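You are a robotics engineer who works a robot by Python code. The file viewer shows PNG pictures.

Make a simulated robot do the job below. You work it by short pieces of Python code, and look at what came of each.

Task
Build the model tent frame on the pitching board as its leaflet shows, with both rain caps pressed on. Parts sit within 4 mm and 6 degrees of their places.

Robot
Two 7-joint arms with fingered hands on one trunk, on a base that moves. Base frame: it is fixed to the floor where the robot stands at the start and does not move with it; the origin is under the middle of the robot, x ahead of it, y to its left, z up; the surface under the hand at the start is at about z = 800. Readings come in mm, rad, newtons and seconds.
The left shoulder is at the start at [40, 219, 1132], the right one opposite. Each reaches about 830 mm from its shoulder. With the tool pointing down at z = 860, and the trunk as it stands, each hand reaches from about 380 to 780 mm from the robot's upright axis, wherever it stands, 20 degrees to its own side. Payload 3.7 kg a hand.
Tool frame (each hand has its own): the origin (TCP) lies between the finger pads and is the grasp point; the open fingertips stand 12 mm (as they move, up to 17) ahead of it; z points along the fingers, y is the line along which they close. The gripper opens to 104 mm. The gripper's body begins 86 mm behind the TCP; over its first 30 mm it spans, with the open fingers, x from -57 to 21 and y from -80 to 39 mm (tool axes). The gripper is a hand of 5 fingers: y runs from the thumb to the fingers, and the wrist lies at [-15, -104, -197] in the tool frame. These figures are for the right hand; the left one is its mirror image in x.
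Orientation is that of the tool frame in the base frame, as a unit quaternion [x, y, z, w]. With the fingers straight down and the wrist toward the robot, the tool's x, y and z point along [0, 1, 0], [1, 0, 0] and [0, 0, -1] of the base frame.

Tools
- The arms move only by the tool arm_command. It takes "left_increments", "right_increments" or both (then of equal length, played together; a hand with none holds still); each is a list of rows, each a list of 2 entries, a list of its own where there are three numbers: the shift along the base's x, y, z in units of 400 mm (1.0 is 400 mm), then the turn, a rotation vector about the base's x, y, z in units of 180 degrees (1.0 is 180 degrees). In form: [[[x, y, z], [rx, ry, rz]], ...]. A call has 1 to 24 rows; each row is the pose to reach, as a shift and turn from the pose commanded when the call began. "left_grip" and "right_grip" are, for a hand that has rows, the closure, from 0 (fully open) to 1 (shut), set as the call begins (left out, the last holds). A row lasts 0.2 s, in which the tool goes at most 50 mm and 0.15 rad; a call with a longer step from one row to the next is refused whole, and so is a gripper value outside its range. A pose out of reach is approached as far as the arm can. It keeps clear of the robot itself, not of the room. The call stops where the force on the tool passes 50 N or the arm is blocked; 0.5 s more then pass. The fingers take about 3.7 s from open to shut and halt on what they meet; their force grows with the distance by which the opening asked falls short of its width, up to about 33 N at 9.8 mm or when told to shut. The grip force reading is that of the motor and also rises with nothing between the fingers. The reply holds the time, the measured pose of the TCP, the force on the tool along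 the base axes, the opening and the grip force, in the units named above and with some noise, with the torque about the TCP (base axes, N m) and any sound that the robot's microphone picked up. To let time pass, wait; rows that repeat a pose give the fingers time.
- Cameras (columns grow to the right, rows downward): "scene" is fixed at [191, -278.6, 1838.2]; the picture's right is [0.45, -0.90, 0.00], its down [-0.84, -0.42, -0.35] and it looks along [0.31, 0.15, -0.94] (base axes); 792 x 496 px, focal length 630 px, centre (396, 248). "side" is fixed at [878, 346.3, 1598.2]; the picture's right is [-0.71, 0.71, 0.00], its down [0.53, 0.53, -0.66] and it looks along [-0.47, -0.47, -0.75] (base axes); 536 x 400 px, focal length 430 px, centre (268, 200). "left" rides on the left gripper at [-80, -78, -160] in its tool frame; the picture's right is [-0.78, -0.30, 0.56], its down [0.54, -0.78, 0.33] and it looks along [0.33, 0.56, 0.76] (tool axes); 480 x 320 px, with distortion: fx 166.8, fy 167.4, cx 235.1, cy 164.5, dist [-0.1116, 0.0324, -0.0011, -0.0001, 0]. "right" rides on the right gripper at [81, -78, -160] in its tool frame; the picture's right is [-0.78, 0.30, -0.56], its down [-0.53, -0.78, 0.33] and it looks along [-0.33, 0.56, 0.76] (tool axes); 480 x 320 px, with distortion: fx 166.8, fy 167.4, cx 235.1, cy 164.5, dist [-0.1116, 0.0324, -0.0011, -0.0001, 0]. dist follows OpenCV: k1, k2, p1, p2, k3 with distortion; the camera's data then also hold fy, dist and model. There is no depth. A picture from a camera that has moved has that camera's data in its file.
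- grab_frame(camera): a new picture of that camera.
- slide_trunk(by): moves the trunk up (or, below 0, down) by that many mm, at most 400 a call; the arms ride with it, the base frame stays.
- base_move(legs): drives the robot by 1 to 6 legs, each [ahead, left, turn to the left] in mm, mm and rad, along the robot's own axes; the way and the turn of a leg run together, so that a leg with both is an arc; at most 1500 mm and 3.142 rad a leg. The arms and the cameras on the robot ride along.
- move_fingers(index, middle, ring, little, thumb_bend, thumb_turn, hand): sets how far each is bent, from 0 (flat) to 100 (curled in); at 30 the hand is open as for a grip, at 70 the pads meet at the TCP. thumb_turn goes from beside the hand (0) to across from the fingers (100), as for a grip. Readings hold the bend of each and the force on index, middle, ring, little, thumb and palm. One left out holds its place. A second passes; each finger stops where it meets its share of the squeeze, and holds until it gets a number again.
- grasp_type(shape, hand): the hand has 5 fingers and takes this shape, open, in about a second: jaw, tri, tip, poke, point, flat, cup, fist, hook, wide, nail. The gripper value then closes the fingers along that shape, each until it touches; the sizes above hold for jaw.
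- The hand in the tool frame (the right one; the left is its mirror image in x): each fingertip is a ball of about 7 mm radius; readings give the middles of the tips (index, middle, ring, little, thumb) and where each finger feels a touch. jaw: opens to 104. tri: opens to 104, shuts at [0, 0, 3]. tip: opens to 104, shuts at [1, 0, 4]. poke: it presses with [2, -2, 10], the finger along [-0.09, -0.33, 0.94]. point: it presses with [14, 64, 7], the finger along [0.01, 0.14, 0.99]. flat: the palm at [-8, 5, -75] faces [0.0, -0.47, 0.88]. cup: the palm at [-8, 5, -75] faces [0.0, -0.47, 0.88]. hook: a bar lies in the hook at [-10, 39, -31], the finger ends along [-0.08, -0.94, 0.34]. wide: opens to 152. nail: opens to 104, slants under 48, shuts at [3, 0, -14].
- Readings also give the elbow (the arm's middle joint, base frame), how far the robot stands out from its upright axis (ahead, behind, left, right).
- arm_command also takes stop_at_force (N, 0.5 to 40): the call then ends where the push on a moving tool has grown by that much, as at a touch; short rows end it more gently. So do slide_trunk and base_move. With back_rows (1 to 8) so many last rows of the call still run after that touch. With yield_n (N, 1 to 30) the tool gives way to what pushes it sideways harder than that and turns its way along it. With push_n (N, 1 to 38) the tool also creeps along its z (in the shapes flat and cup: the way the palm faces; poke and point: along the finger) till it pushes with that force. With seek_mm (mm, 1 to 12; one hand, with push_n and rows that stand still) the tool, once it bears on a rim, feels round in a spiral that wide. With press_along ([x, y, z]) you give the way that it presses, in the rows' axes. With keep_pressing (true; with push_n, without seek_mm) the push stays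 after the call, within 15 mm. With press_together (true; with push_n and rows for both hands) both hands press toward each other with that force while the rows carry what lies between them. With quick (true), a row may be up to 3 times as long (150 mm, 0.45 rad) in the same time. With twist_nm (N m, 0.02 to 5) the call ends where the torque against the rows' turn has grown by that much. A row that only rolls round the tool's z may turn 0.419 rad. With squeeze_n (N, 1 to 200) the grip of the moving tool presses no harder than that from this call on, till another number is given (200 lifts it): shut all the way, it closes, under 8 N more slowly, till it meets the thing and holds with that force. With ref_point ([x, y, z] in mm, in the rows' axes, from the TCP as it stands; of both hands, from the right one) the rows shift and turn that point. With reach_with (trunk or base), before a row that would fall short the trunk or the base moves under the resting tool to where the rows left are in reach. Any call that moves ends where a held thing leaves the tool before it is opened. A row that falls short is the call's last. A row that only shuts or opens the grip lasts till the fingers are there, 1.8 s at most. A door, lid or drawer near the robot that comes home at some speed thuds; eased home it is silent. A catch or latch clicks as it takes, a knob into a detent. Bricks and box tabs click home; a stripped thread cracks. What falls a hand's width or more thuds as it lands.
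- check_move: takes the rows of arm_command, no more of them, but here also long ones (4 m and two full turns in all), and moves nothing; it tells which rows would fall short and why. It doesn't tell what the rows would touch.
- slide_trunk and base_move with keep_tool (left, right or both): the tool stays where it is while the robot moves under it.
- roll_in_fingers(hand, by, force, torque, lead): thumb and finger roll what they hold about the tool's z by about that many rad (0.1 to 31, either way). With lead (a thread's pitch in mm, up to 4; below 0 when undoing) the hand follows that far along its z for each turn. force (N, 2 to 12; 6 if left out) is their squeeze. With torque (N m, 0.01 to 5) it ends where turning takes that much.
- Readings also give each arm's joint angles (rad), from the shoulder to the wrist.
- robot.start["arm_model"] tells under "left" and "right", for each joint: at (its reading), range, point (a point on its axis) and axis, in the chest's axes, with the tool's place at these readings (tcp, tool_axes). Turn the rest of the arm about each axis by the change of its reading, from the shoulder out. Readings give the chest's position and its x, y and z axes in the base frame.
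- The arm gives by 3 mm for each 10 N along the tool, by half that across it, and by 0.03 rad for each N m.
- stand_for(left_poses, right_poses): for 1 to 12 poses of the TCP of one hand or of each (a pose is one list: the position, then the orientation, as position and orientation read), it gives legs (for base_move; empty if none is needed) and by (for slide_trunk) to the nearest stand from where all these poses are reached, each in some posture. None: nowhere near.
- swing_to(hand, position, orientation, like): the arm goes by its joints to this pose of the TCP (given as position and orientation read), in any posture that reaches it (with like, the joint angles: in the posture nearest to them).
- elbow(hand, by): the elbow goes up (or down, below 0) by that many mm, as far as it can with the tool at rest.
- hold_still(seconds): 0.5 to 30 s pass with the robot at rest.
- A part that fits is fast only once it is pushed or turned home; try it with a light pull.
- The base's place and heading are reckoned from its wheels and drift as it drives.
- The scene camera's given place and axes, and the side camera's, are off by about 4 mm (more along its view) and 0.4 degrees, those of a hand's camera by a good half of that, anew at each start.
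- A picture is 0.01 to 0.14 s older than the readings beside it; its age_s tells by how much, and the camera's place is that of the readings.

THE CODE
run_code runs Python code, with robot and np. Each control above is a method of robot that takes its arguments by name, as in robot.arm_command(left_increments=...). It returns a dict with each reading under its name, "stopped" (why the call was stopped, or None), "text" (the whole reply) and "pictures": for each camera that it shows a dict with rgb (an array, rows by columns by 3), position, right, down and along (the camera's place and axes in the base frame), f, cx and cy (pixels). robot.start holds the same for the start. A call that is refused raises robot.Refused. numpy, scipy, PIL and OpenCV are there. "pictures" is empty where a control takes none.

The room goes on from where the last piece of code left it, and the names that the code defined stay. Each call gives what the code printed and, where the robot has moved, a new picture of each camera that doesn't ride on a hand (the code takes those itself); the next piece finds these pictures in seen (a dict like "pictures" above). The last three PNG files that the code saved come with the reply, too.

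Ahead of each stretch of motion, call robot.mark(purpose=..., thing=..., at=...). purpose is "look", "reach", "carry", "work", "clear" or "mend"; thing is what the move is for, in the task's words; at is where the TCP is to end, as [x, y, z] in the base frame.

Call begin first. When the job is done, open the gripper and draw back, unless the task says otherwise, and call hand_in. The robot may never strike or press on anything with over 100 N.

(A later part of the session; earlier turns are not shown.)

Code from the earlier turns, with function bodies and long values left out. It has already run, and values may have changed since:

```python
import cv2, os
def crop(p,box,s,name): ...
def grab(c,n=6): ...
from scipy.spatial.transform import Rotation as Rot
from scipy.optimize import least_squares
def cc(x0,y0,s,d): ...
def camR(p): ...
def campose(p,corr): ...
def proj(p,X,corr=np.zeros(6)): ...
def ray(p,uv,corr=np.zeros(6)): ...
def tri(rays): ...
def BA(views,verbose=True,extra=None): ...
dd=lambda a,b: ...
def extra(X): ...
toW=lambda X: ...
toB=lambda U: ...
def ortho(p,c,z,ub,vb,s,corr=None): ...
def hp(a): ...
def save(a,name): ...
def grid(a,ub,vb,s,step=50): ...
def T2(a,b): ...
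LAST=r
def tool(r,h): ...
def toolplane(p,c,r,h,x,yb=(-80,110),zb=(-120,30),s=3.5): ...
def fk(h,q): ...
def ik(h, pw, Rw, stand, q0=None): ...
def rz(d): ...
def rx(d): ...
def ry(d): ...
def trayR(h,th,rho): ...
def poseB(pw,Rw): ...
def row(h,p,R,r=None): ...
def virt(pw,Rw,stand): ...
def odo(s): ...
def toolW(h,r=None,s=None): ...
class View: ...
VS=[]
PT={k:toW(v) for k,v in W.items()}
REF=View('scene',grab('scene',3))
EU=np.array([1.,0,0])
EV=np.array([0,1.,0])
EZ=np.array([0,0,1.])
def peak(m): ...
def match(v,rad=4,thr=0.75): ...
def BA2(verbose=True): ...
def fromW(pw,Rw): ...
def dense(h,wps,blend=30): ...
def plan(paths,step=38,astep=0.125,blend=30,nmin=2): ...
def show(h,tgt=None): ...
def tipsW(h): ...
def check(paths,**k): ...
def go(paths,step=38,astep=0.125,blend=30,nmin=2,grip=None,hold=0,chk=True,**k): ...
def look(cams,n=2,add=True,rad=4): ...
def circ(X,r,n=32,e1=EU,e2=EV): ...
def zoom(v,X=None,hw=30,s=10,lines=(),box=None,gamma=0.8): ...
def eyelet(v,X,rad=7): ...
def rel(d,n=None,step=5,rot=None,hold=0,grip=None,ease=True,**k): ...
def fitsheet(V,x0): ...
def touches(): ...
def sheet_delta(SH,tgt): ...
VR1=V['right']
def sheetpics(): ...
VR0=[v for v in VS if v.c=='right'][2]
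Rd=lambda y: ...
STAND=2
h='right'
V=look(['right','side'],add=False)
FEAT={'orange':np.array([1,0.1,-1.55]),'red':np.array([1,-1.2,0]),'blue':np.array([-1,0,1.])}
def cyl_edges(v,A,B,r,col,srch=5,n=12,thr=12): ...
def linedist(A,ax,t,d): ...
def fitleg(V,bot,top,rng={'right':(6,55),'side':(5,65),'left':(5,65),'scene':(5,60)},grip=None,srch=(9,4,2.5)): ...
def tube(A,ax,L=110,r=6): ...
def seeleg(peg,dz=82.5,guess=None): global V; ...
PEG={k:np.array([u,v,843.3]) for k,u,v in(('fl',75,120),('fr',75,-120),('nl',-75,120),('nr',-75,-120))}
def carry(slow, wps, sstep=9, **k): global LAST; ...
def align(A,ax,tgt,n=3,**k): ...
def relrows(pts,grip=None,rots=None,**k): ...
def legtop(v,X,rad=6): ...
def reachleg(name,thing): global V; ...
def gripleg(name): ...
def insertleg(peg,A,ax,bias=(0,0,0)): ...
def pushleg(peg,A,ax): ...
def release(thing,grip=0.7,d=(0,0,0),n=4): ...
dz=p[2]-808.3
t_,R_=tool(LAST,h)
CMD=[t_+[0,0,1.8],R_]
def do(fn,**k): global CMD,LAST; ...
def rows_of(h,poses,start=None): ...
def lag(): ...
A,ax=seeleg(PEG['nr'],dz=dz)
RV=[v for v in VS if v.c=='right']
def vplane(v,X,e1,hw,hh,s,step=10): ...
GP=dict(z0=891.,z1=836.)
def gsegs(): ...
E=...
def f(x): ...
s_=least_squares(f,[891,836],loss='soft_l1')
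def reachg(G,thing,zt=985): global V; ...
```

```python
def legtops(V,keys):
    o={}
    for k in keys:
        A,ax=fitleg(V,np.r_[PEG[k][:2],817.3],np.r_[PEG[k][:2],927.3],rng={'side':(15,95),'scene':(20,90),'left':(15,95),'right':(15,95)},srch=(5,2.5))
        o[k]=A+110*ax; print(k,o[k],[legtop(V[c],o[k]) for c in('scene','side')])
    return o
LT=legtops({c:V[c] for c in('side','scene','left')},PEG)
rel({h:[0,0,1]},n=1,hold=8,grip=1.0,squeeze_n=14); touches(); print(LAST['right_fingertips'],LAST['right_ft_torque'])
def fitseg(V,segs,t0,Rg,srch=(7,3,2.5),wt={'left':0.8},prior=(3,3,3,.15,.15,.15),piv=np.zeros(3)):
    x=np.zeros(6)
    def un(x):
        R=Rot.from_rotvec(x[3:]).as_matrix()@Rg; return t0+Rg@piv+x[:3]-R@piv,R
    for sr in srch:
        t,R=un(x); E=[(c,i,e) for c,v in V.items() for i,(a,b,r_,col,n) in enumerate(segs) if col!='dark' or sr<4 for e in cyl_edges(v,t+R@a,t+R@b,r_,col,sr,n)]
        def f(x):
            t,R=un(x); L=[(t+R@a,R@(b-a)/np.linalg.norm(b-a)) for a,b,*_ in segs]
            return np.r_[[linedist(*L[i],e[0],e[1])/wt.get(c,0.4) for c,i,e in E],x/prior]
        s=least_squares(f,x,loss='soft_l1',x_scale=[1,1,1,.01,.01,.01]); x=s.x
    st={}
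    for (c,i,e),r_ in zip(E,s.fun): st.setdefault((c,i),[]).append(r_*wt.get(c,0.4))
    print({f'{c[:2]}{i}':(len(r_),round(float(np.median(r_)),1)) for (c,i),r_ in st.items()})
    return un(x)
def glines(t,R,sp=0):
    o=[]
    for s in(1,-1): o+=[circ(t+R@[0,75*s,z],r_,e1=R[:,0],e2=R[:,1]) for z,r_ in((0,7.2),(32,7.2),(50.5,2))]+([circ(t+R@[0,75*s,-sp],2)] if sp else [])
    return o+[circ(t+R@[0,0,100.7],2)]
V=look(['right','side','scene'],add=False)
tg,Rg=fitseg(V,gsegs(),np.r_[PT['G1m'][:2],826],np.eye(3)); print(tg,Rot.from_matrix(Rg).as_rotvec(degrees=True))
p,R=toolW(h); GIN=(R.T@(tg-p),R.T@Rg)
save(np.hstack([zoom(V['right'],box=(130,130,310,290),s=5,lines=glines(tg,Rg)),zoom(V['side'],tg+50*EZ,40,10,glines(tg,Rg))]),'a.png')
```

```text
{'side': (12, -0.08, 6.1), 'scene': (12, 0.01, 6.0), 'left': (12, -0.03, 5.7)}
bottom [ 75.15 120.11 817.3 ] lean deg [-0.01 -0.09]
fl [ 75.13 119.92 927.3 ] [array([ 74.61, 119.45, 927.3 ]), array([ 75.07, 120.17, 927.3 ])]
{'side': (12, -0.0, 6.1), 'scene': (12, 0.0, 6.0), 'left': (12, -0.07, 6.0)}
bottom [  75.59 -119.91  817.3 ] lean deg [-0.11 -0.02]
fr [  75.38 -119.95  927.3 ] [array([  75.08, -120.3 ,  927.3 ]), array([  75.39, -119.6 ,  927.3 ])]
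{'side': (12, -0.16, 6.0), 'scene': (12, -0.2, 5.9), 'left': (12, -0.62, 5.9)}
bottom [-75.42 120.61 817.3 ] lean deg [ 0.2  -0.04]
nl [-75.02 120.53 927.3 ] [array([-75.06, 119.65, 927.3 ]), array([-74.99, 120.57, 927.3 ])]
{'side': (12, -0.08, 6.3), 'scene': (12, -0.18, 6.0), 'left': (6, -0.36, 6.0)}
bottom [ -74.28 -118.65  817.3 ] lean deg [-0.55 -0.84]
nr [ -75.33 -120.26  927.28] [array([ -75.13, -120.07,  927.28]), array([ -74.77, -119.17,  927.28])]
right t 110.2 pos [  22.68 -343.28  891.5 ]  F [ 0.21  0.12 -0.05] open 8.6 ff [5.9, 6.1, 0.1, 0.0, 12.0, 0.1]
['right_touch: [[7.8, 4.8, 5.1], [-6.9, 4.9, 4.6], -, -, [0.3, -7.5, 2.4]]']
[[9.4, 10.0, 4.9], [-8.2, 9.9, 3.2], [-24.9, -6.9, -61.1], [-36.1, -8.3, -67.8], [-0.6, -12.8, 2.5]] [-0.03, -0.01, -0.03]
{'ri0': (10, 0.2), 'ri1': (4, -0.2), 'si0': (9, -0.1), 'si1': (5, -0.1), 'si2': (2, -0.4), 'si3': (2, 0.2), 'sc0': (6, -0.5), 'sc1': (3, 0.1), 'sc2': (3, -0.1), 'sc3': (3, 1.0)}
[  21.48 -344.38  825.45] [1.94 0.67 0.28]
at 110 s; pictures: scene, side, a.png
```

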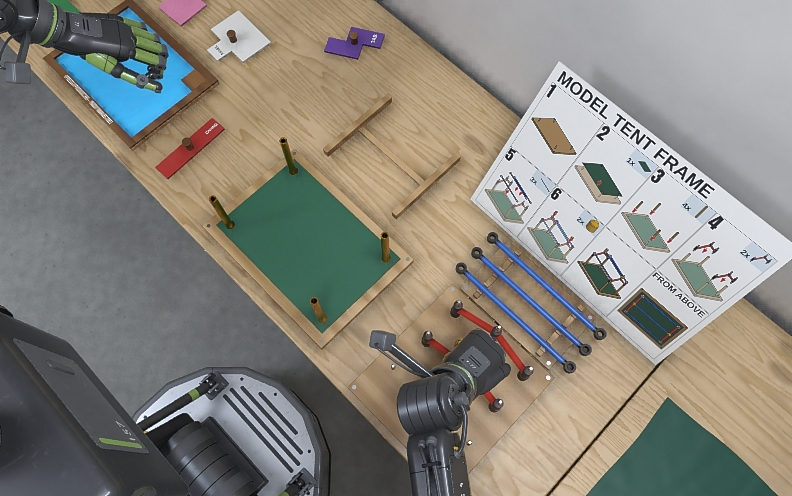

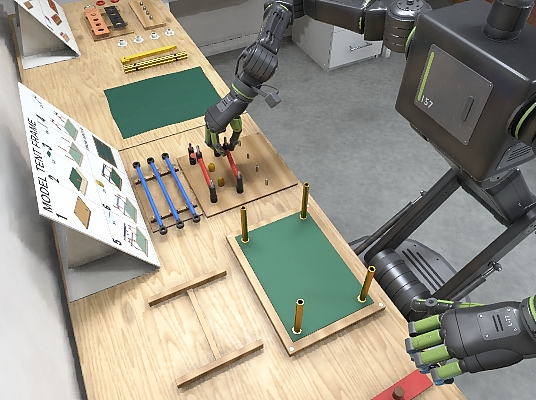

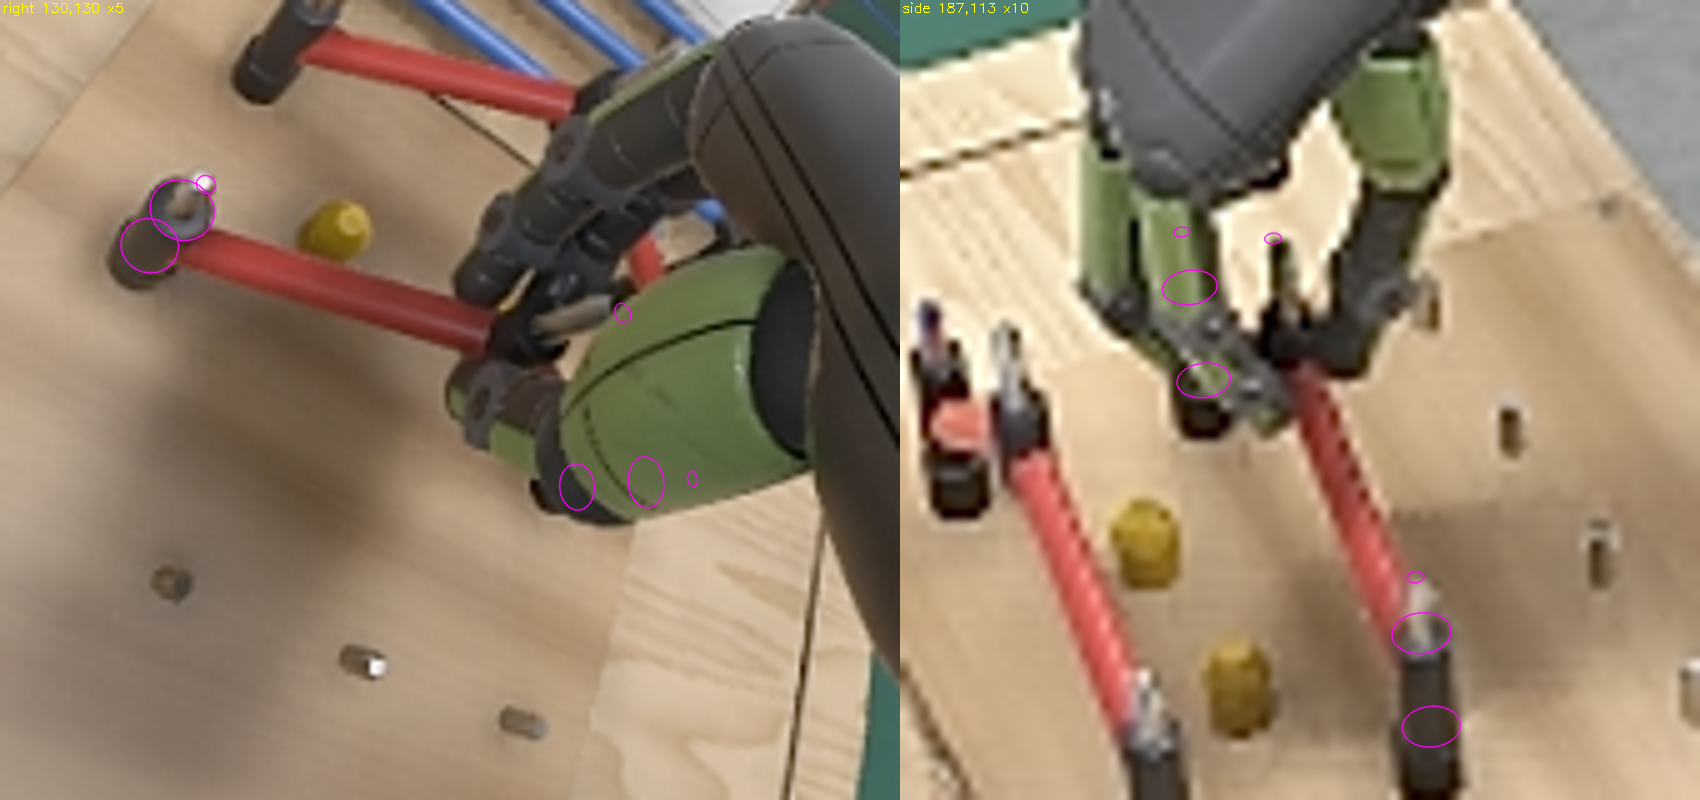

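```python
p,R=toolW(h); GIN=(R.T@(np.r_[PT['G1m'][:2],826]-p),R.T)
robot.mark(purpose='carry',thing='first gable of the tent frame',at=toB([0,120,993]).tolist())
carry(27,[([p[0],p[1],1055],R),([0,60,1058],Rd(90)),([0,120,1055],Rd(90)),([0,120,1024],Rd(90))],sstep=7,step=40,blend=35)
touches()
def seegable(keys,gin,cams=('right','side','left','scene'),sp=18,fresh=True,**k):
    global V
    if fresh: V=look(['right','side','left','scene'],add=False)
    p,R=toolW(h); tg,Rg=fitseg({c:V[c] for c in cams},gsegs(),p+R@gin[0],R@gin[1],piv=np.array([0,0,61.]),**k)
    print('gable',tg,Rot.from_matrix(Rg@rz(-90)).as_rotvec(degrees=True),'lag',lag())
    ims=[]
    for s,k in zip((1,-1),keys):
        X=tg+Rg@[0,75*s,-sp]; print(k,'tip - leg',X-LT[k]); ln=glines(tg,Rg,sp)+[circ(LT[k],4.5)]
        ims.append(np.hstack([zoom(V[c],X+20*EZ,24,8,ln) for c in('right','side','left','scene')]))
    save(np.vstack(ims),'a.png'); return tg,Rg
for k in LT: LT[k]=np.r_[PEG[k][:2],927.3]
tg,Rg=seegable(('nl','fl'),GIN)
save(np.hstack([zoom(V['left'],tg,75,5),zoom(V['side'],tg,75,5)]),'b.png')
```

```text
right t 115.5 pos [   0.61  120.21 1025.3 ] err [0.61 0.21 1.3 ] rot [0.09 0.13 0.22] F [-0.06  0.51 -0.5 ] open 8.6 ff [6.0, 7.7, 0.0, 0.0, 13.3, 0.0]
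['right_touch: [[8.2, 4.2, 5.1], [-7.0, 4.4, 2.7], -, -, [-0.1, -8.0, 2.7]]']
{'ri0': (10, -0.2), 'ri1': (5, 0.6), 'ri3': (1, -0.0), 'si0': (1, 0.9), 'si1': (5, -0.3), 'si2': (10, -0.2), 'si3': (4, 0.0), 'le0': (10, -0.3), 'le1': (5, -0.5), 'le2': (4, 0.4), 'le3': (3, 0.7), 'sc0': (10, 0.3), 'sc1': (4, -0.8), 'sc2': (2, 1.1), 'sc3': (1, 2.1)}
gable [  1.3  119.29 959.8 ] [-0.67  0.19  1.61] lag [0.46 0.16 0.98]
nl tip - leg [ 1.27 -3.01 14.75]
fl tip - leg [ 1.21  1.19 14.24]
at 115 s; pictures: scene, side, a.png, b.png
```

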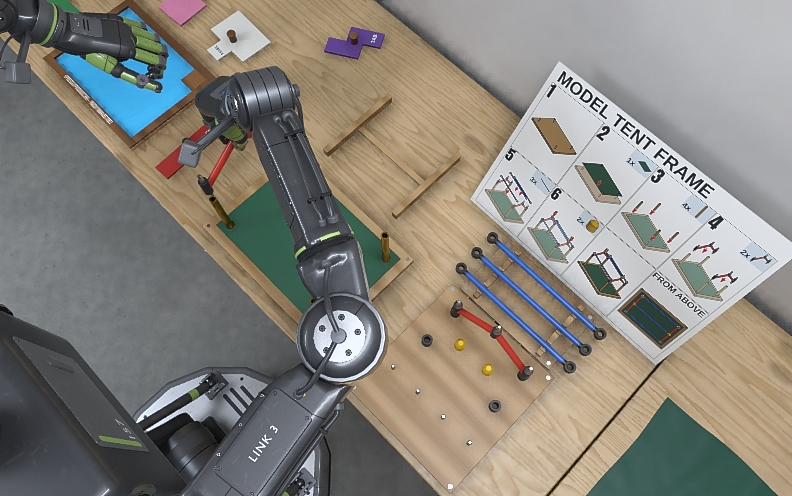

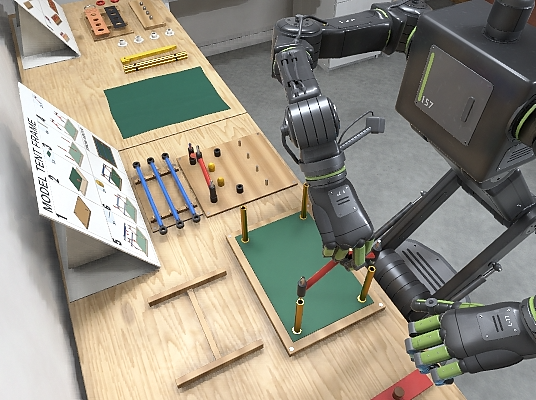

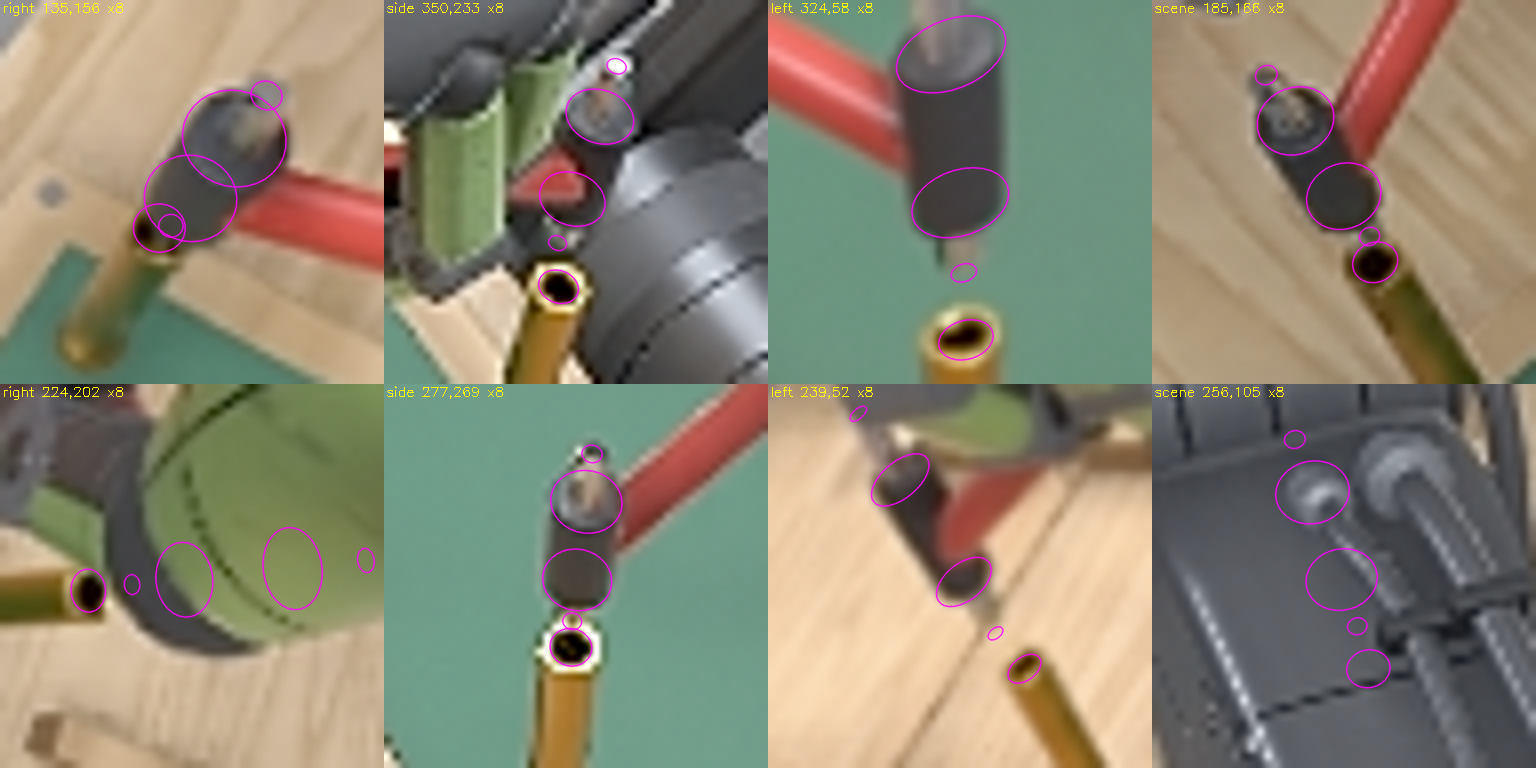

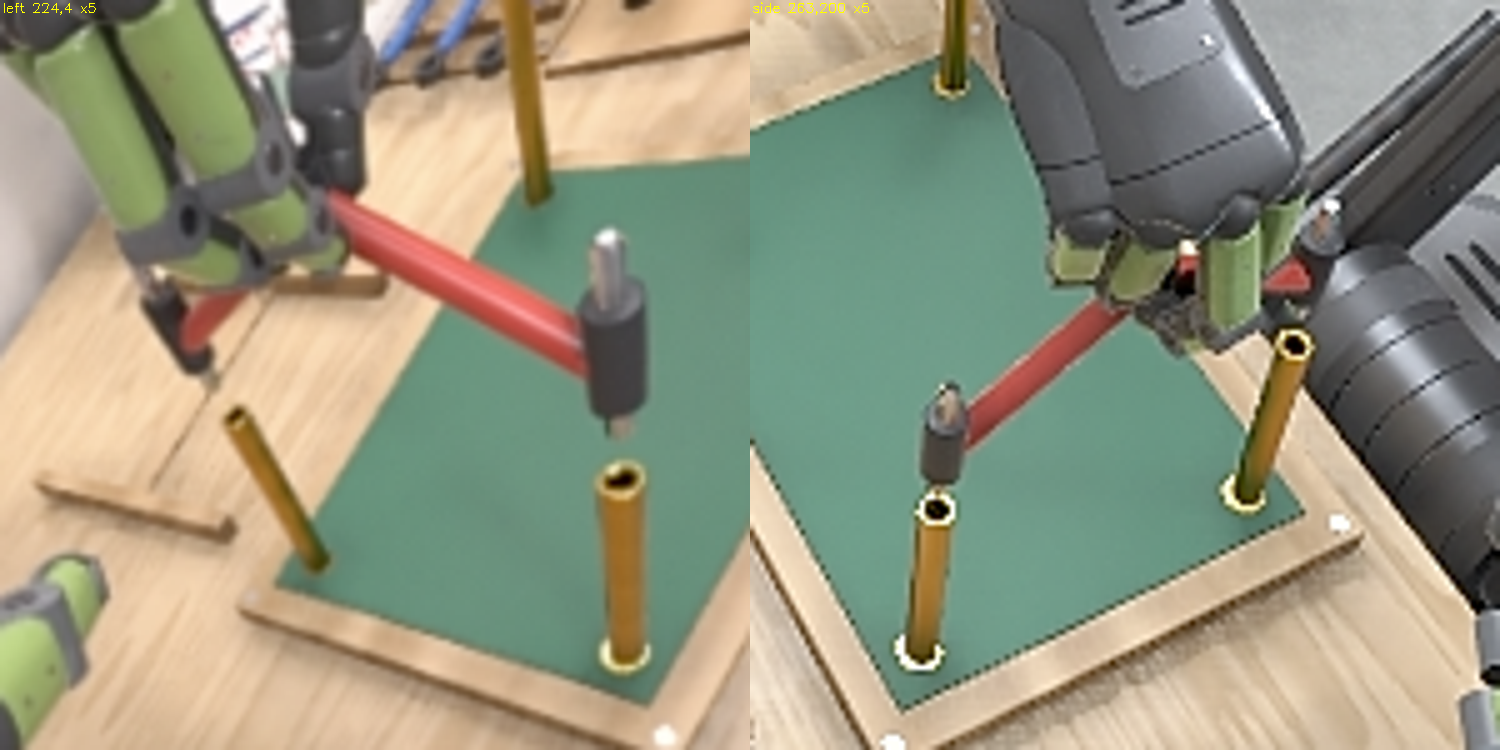

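```python
def alignobj(t,Ro,tt,Rt,n=3,lagw=0.6,**k):
    p,R=toolW(h); gin=(R.T@(t-p),R.T@Ro); Rm=Rt@Ro.T
    rel({h:Rm@(p-t)+tt-p+lagw*lag()},n=n,rot={h:Rot.from_matrix(Rm).as_rotvec(degrees=True)},**k); return gin
GIN=alignobj(tg,Rg,np.array([0,120,948.]),rz(90),hold=1)
tg,Rg=seegable(('nl','fl'),GIN,sp=16,srch=(3,2.5))
```

```text
right t 116.5 pos [  -0.59  120.02 1012.8 ]  F [ 1.17 -1.29 -1.4 ] open 8.6 ff [6.1, 7.5, 0.0, 0.0, 13.2, 0.1]
{'ri0': (10, -0.2), 'ri1': (5, 0.6), 'ri3': (1, -0.0), 'si0': (1, -0.2), 'si1': (4, 0.1), 'si2': (10, -0.1), 'si3': (5, 0.1), 'le0': (10, -0.0), 'le1': (5, -0.8), 'le2': (4, 0.3), 'le3': (3, 0.6), 'sc0': (10, 0.2), 'sc1': (5, -0.7)}
gable [  0.27 119.12 947.85] [-0.56  0.04 -0.04] lag [ 0.36 -0.07 -0.24]
nl tip - leg [ 0.26 -0.99  4.61]
fl tip - leg [ 0.26 -1.09  4.5 ]
at 117 s; pictures: scene, side, a.png
```

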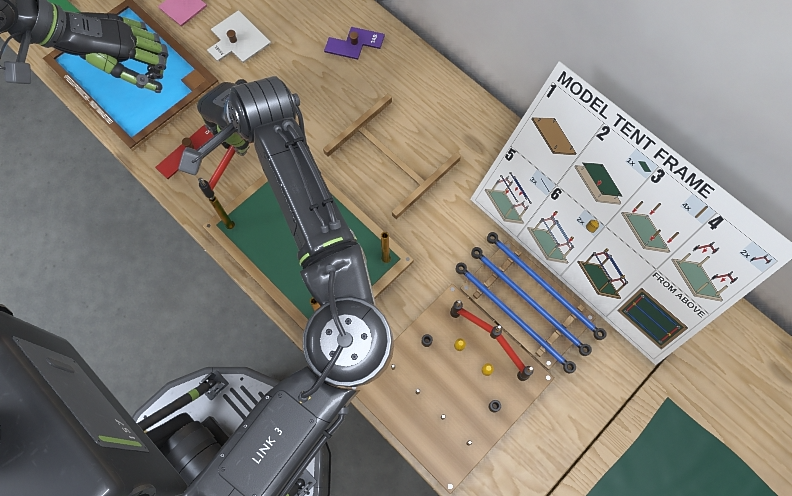

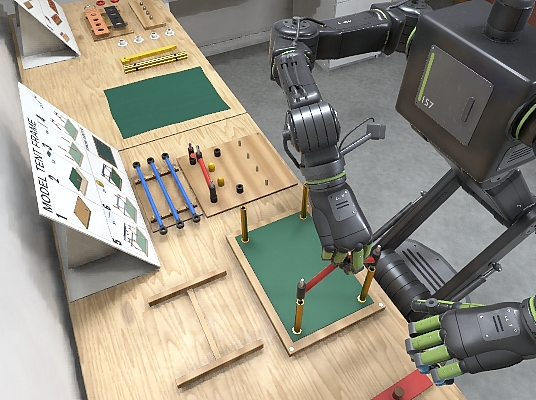

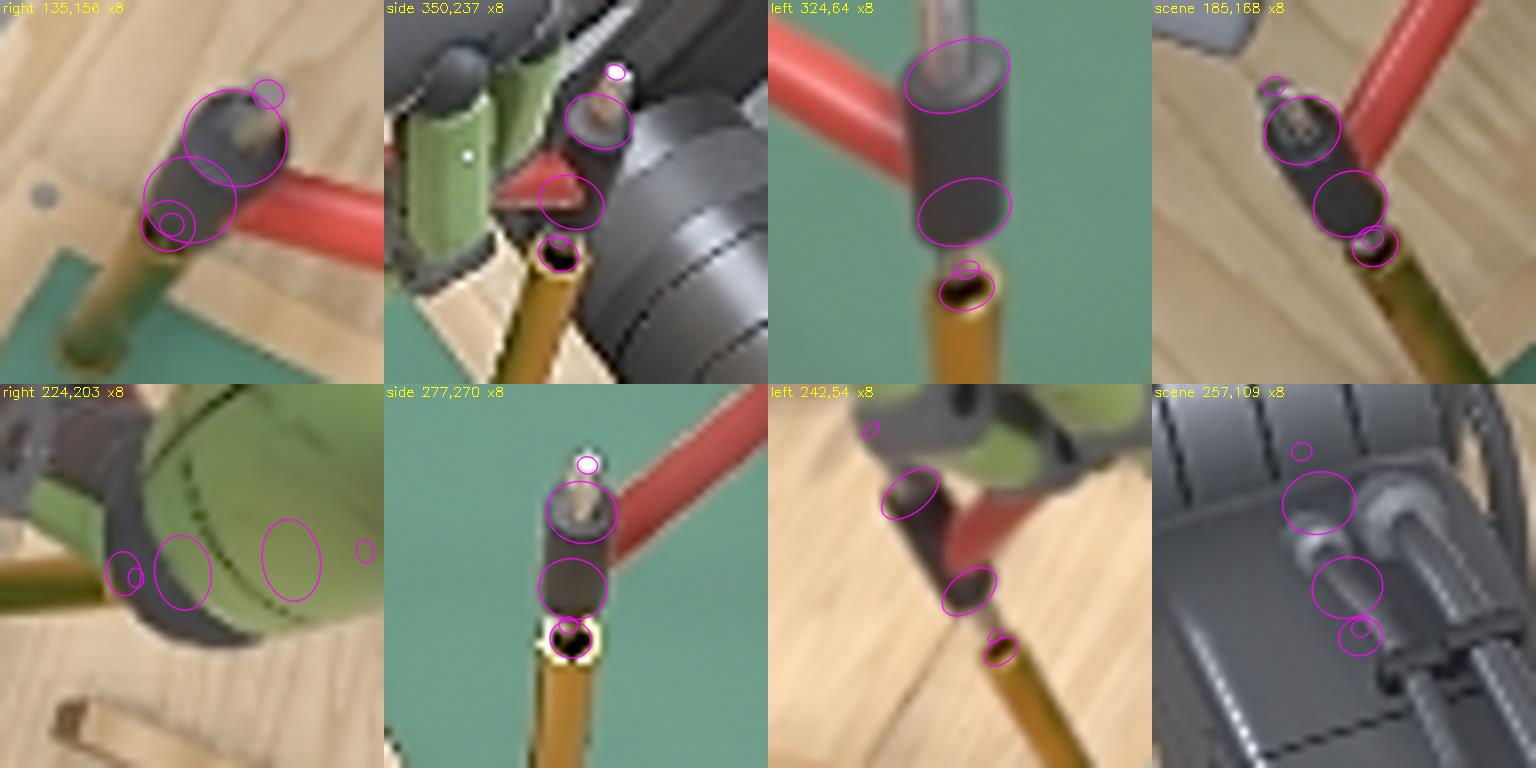

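```python
relrows([[0,0.8,z] for z in(-1,-3,-5.5,-8,-12,-16,-19,-20.5,-21.5)],stop_at_force=4)
touches()
tg,Rg=seegable(('nl','fl'),GIN,sp=16,srch=(4,2.5))
```

```text
right t 118.7 pos [ -1.38 119.55 992.7 ]  F [ 0.28 -0.22  1.  ] open 8.7 ff [6.4, 7.9, 0.0, 0.0, 13.6, 0.0]
['right_touch: [[8.5, 4.7, 4.4], [-6.2, 4.4, 3.1], -, -, [0.2, -7.2, 3.1]]']
{'ri0': (10, -1.5), 'ri1': (5, 0.1), 'si0': (1, 0.2), 'si1': (2, -0.5), 'si2': (10, -0.1), 'si3': (3, -0.0), 'le0': (10, -0.1), 'le1': (5, -1.1), 'le2': (3, 0.5), 'le3': (2, 0.5), 'sc0': (10, 0.5), 'sc1': (4, -0.2)}
gable [ -0.61 119.95 928.32] [ 0.14 -0.24  0.08] lag [-0.32 -1.01  0.87]
nl tip - leg [ -0.54  -0.11 -15.29]
fl tip - leg [ -0.54   0.09 -14.66]
at 119 s; pictures: scene, side, a.png
```

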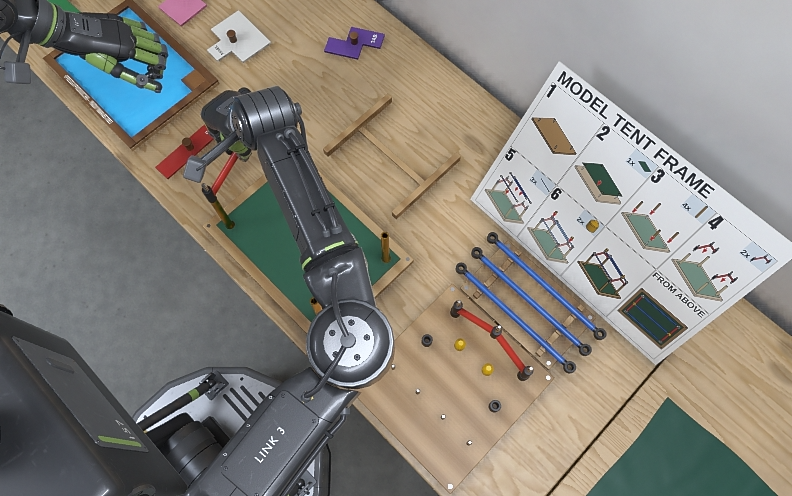

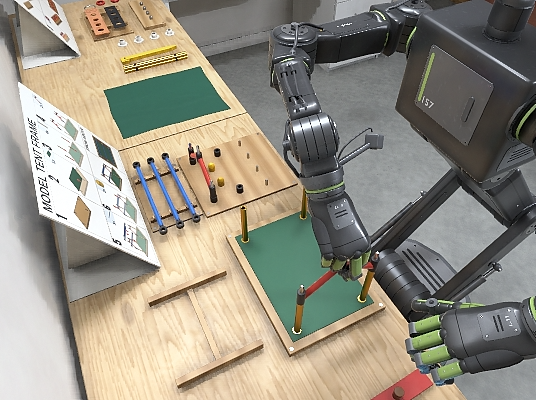

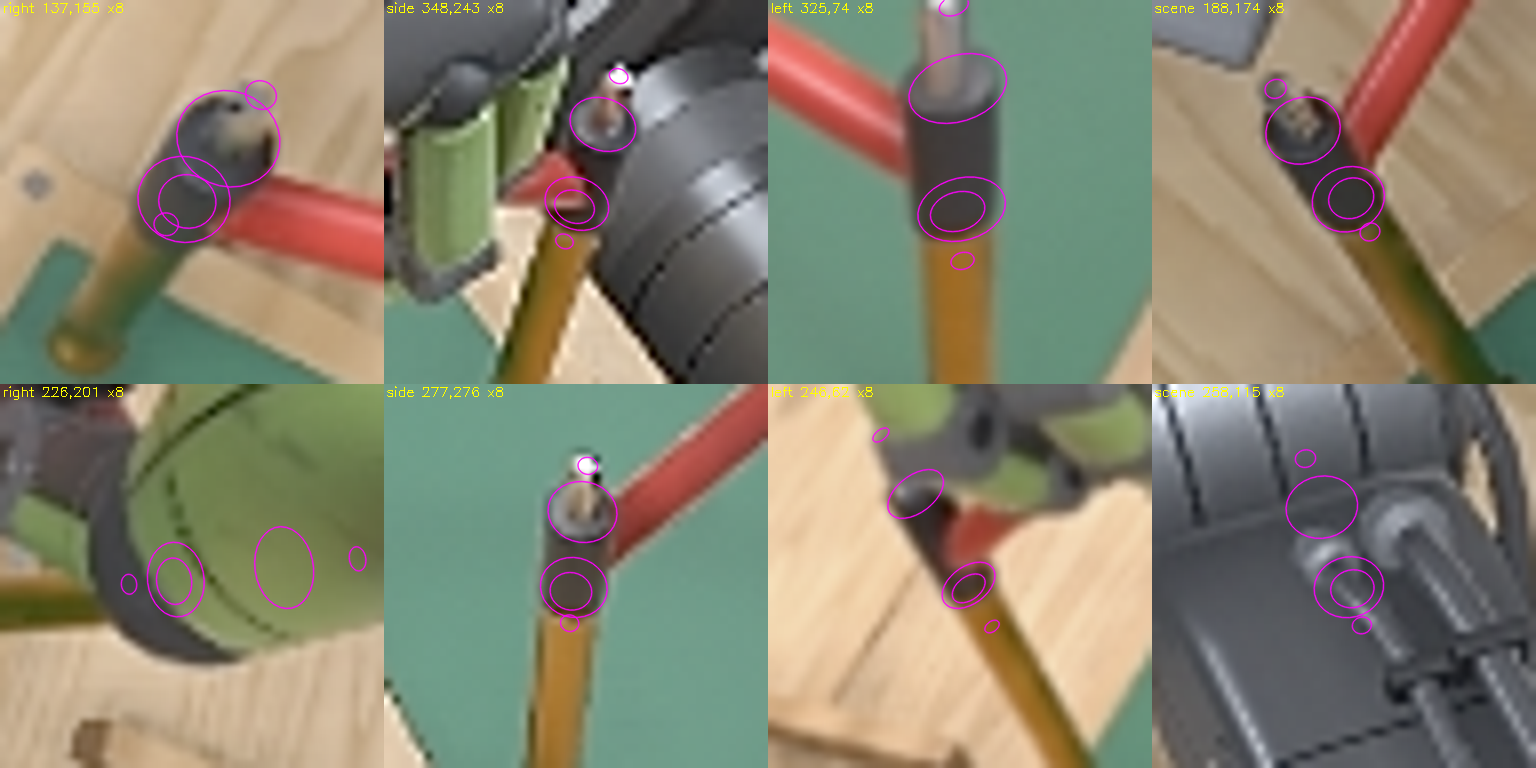

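```python
release('first gable of the tent frame',grip=0.66)
reachg(PT['G2m'],'second gable of the tent frame',zt=1085)
t1,R1=fitseg({c:V[c] for c in('side','scene','left')},gsegs(),np.array([0,120,927.3]),rz(90)); print(t1,Rot.from_matrix(R1@rz(-90)).as_rotvec(degrees=True))
```

```text
right t 120.2 pos [ -1.1  120.59 992.5 ]  F [ 0.2  -0.11  0.8 ] open 35.5 ff [0.1, 0.0, 0.0, 0.1, 0.1, 0.0]
right t 124.5 pos [  91.37 -344.32  890.4 ] err [-1.18  0.69 -0.6 ] rot [-0.23 -0.12 -0.28] F [ 0.09  0.35 -0.8 ] open 35.5 ff [0.0, 0.0, 0.0, 0.0, 0.1, 0.0]
[[ 23.77   9.75 886.92]
 [ 24.98  -7.66 886.39]
 [-26.37   2.3  886.94]] [-0.89  0.51 -0.45]
{'si0': (10, 0.3), 'si1': (2, -0.5), 'si2': (10, -0.2), 'si3': (4, 0.2), 'sc0': (10, 0.0), 'sc1': (5, -0.2), 'sc2': (10, 0.2), 'sc3': (3, 0.0), 'le0': (10, -0.8), 'le1': (5, -0.1), 'le2': (10, 1.2), 'le3': (4, -0.0)}
[ -0.48 119.75 928.5 ] [-0.22  0.15 -0.27]
at 125 s; pictures: scene, side, a.png
```

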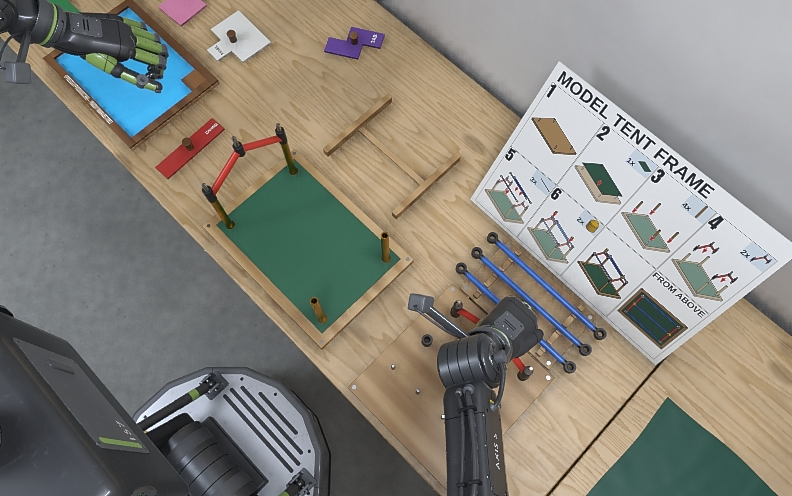

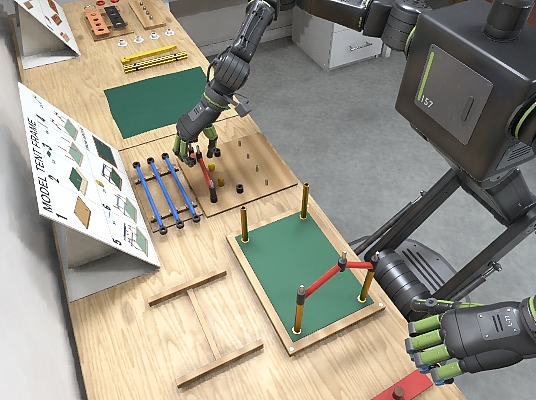

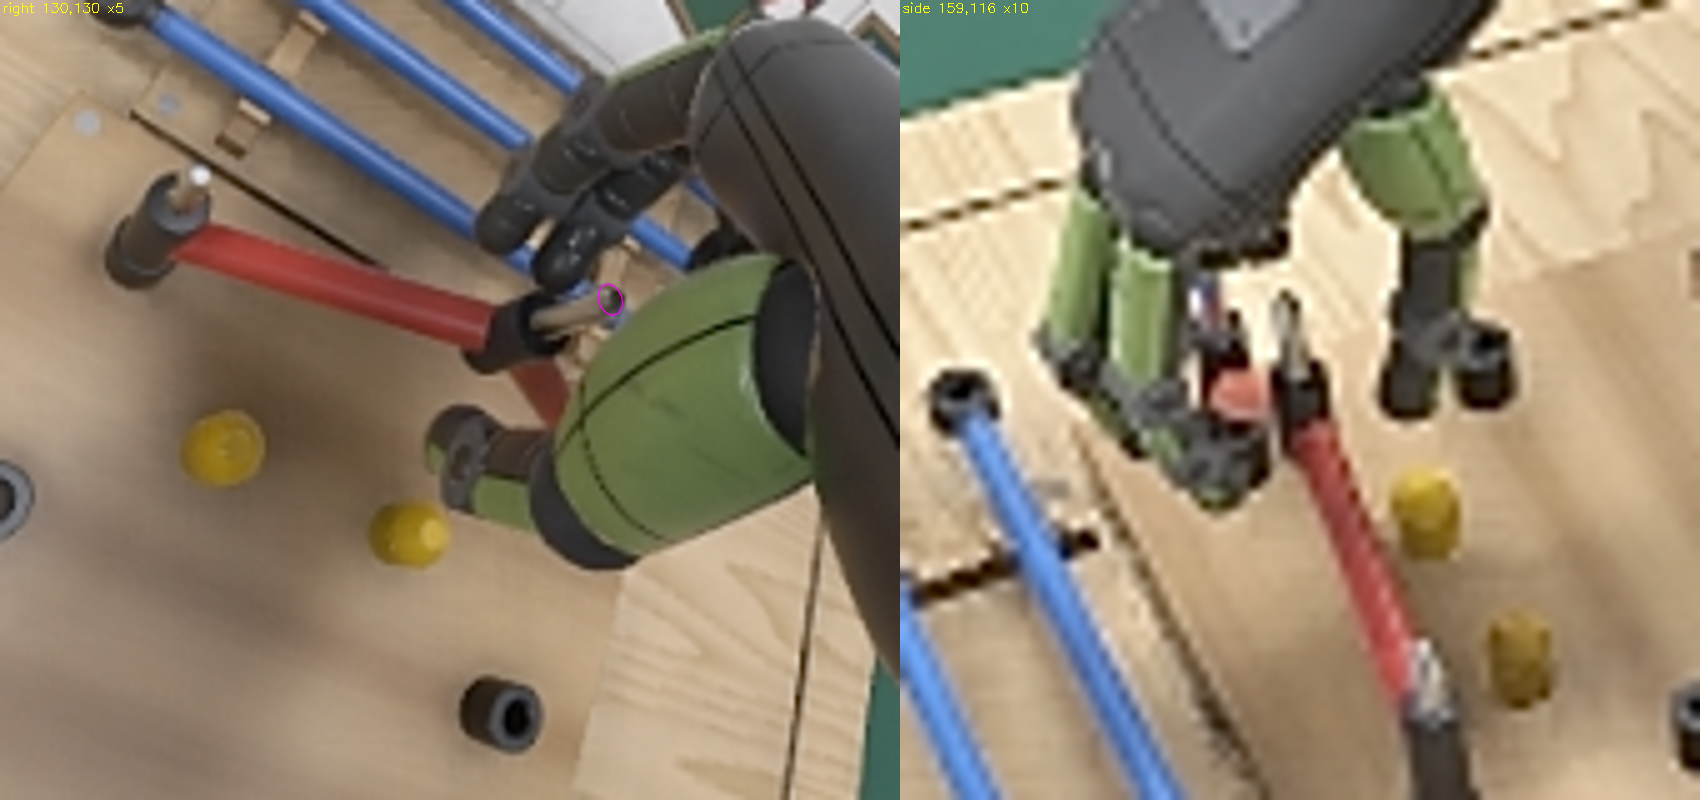

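```python
V['right'].obs.update(cc(130,130,5,dict(K1=(229,441),K2=(428,530),G2l=(201,175)))); VCAP=V['right']
rel({h:[0.3,-0.7,0.3]},n=1,hold=8,grip=1.0,squeeze_n=14); touches()
assert min(np.array(LAST['right_finger forces'])[[0,1,4]])>1.5
p,R=toolW(h); GIN=(R.T@(np.r_[PT['G2m'][:2],826]-p),R.T)
robot.mark(purpose='carry',thing='second gable of the tent frame',at=toB([0,-120,993]).tolist())
carry(27,[([p[0],p[1],960],R),([55,-270,1048],None),([0,-120,1048],Rd(89.5)),([0,-120,1019],Rd(89.5))],sstep=7,step=36,blend=35)
touches()
tg,Rg=seegable(('nr','fr'),GIN,sp=16,cams=('right','side','scene'))
```

```text
right t 127.9 pos [  92.95 -346.84  891.3 ]  F [ 0.75 -0.19  0.96] open 4.5 ff [10.2, 4.7, 0.0, 0.0, 13.9, 0.0]
['right_touch: [[8.4, 3.4, 5.1], [-8.1, 3.6, 4.6], -, -, [-0.6, -9.9, 3.3]]']
right t 132.3 pos [   0.34 -121.7  1016.  ] err [ 0.34 -1.7  -3.  ] rot [-0.13  0.1  -0.32] F [-0.92  0.22 -0.5 ] open 4.6 ff [9.6, 4.0, 0.1, 0.1, 13.6, 0.0]
['right_touch: [[7.7, 3.1, 4.7], [-8.6, 3.4, 4.2], -, -, [-0.6, -10.0, 3.5]]']
{'ri0': (10, 0.1), 'ri1': (4, -0.1), 'ri3': (1, 0.1), 'si0': (8, 0.0), 'si1': (3, -0.4), 'si2': (10, 0.0), 'si3': (4, 0.0), 'sc0': (7, -0.2), 'sc1': (3, -0.1)}
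gable [  -0.07 -123.26  952.19] [-1.9  -0.8   1.18] lag [ 0.26 -1.28 -2.25]
nr tip - leg [ 0.18 -5.35  7.88]
fr tip - leg [ 0.13 -2.22  9.91]
at 132 s; pictures: scene, side, a.png
```

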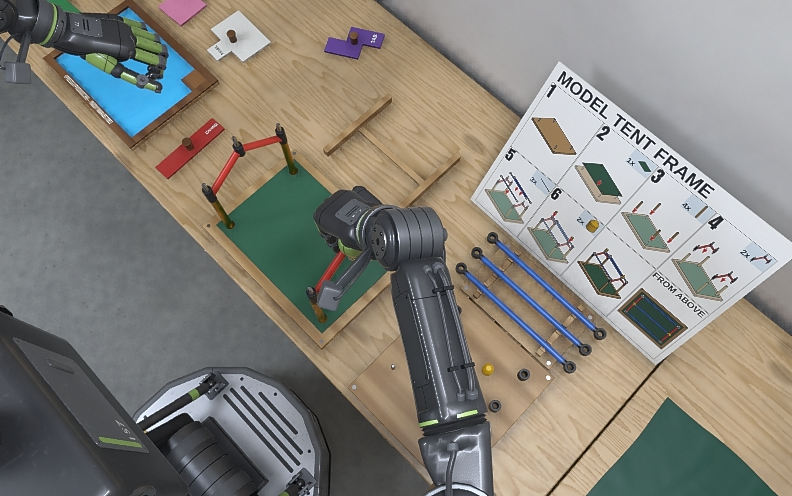

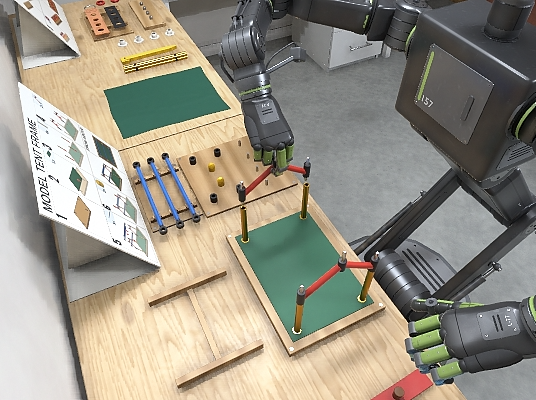

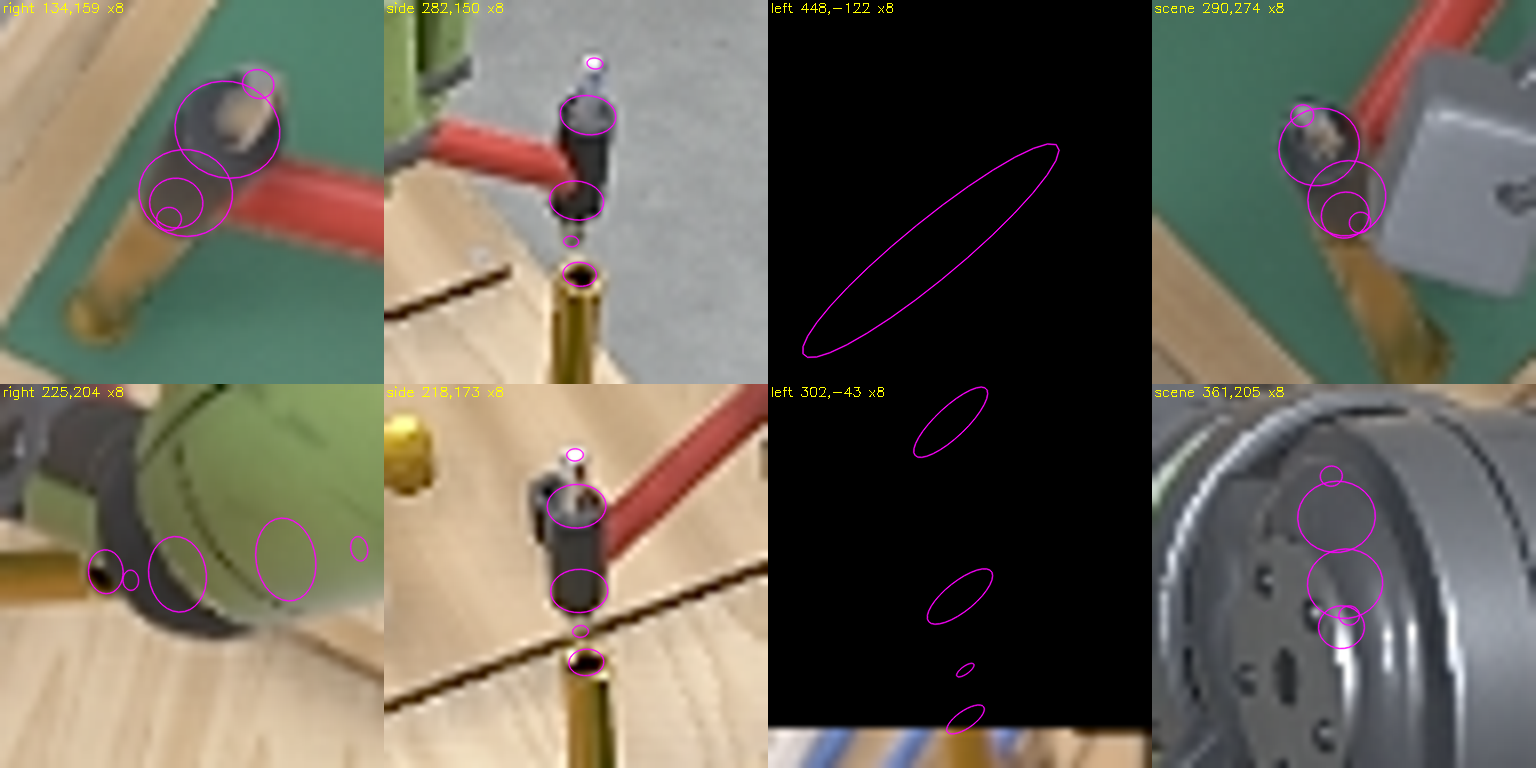

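```python
GIN=alignobj(tg,Rg,np.array([0,-120,949.]),rz(90),hold=1)
tg,Rg=seegable(('nr','fr'),GIN,sp=16,cams=('right','side','scene'),srch=(3.5,2.5))
```

```text
right t 133.1 pos [   2.93 -119.04 1013.1 ]  F [-0.22  0.35 -0.5 ] open 4.6 ff [9.6, 4.0, 0.0, 0.0, 13.7, 0.0]
{'ri0': (10, -0.4), 'ri1': (5, 0.3), 'ri3': (1, -0.7), 'si0': (8, -0.1), 'si1': (4, 0.2), 'si2': (10, -0.0), 'si3': (4, -0.1), 'sc0': (10, 0.3), 'sc1': (4, -0.5), 'sc3': (1, 2.0)}
gable [   2.37 -120.79  949.3 ] [ 0.17 -0.17  0.67] lag [ 1.29  0.77 -0.46]
nr tip - leg [ 2.42 -1.62  5.78]
fr tip - leg [2.41 0.14 6.23]
at 133 s; pictures: scene, side, a.png
```

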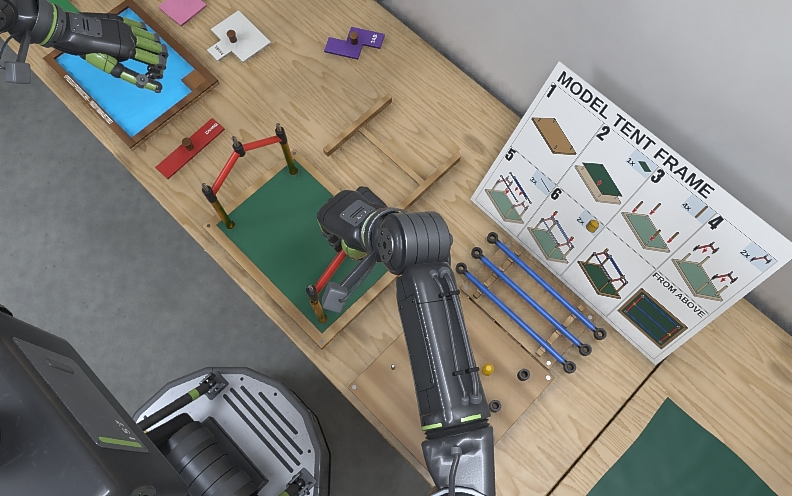

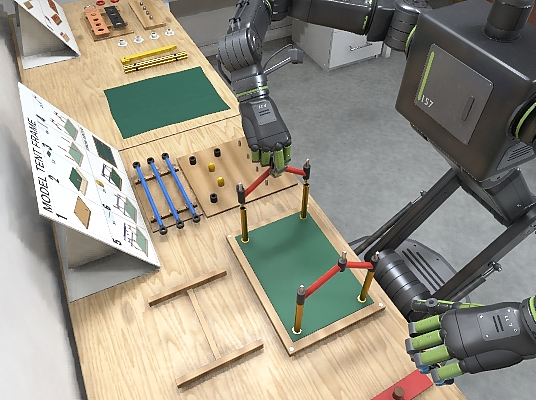

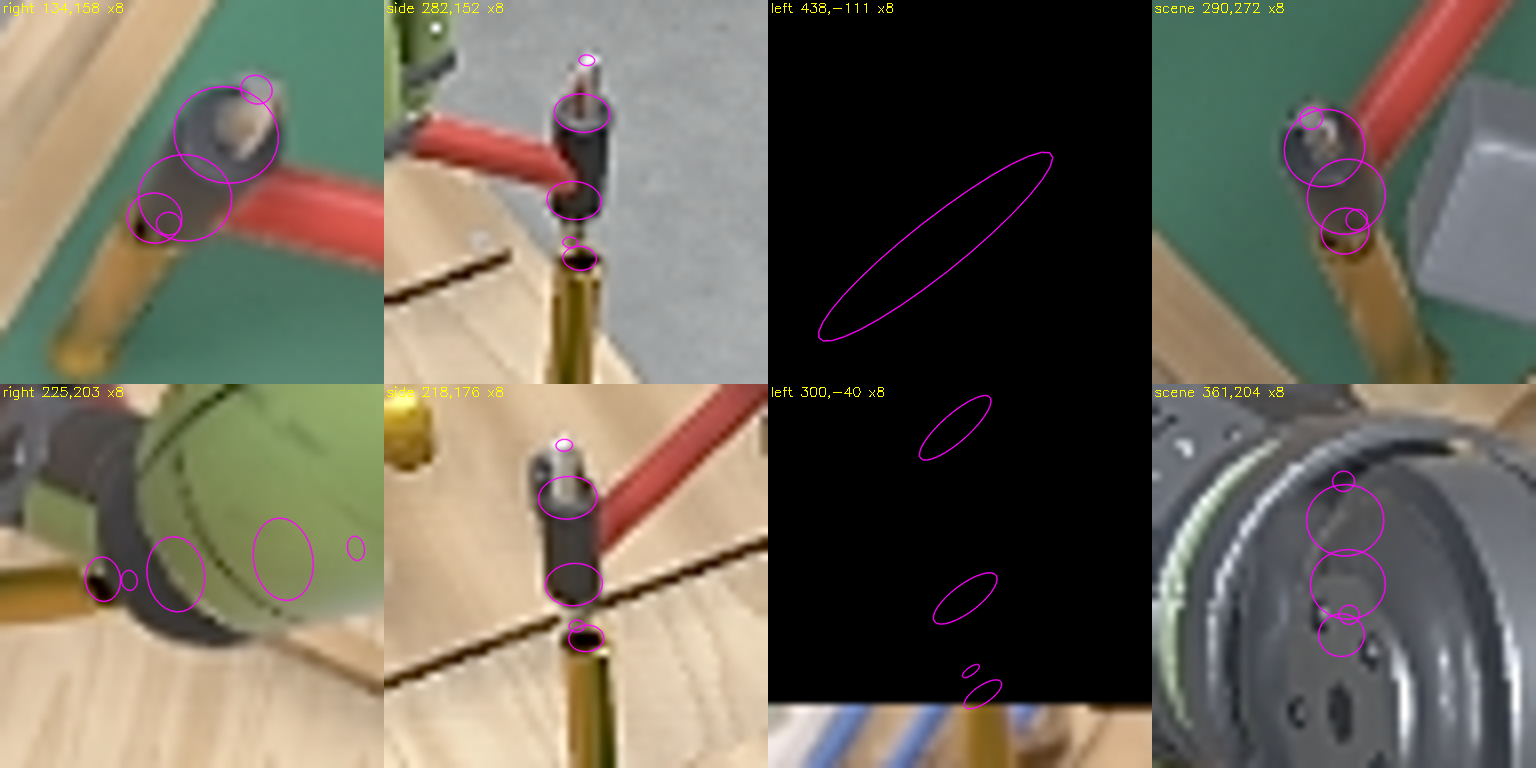

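```python
zs=(-1,-3,-5.5,-8,-12,-16,-19.5,-21.5,-22.7)
relrows([[-1.7,1.1,z] for z in zs],rots=[[0,0,-0.55]]*len(zs),stop_at_force=4)
touches()
tg,Rg=seegable(('nr','fr'),GIN,sp=16,cams=('right','side','scene'),srch=(4,2.5))
```

```text
right t 135.2 pos [   0.59 -117.08  994.4 ]  F [ 0.89 -0.76  2.3 ] open 4.5 ff [9.7, 4.1, 0.1, 0.0, 13.3, 0.1]
['right_touch: [[6.7, 2.7, 5.7], [-7.1, 3.1, 4.9], -, -, [-0.7, -10.6, 3.3]]']
{'ri1': (5, -0.2), 'ri3': (1, -0.0), 'si0': (9, 0.0), 'si1': (2, 0.1), 'si2': (10, 0.0), 'si3': (4, -0.4), 'sc1': (5, 0.3), 'sc3': (1, -2.6)}
gable [  -0.33 -119.36  928.68] [ 0.4  -0.39  0.77] lag [0.65 1.63 3.54]
nr tip - leg [ -0.21  -0.26 -15.14]
fr tip - leg [ -0.23   1.76 -14.1 ]
at 135 s; pictures: scene, side, a.png
```

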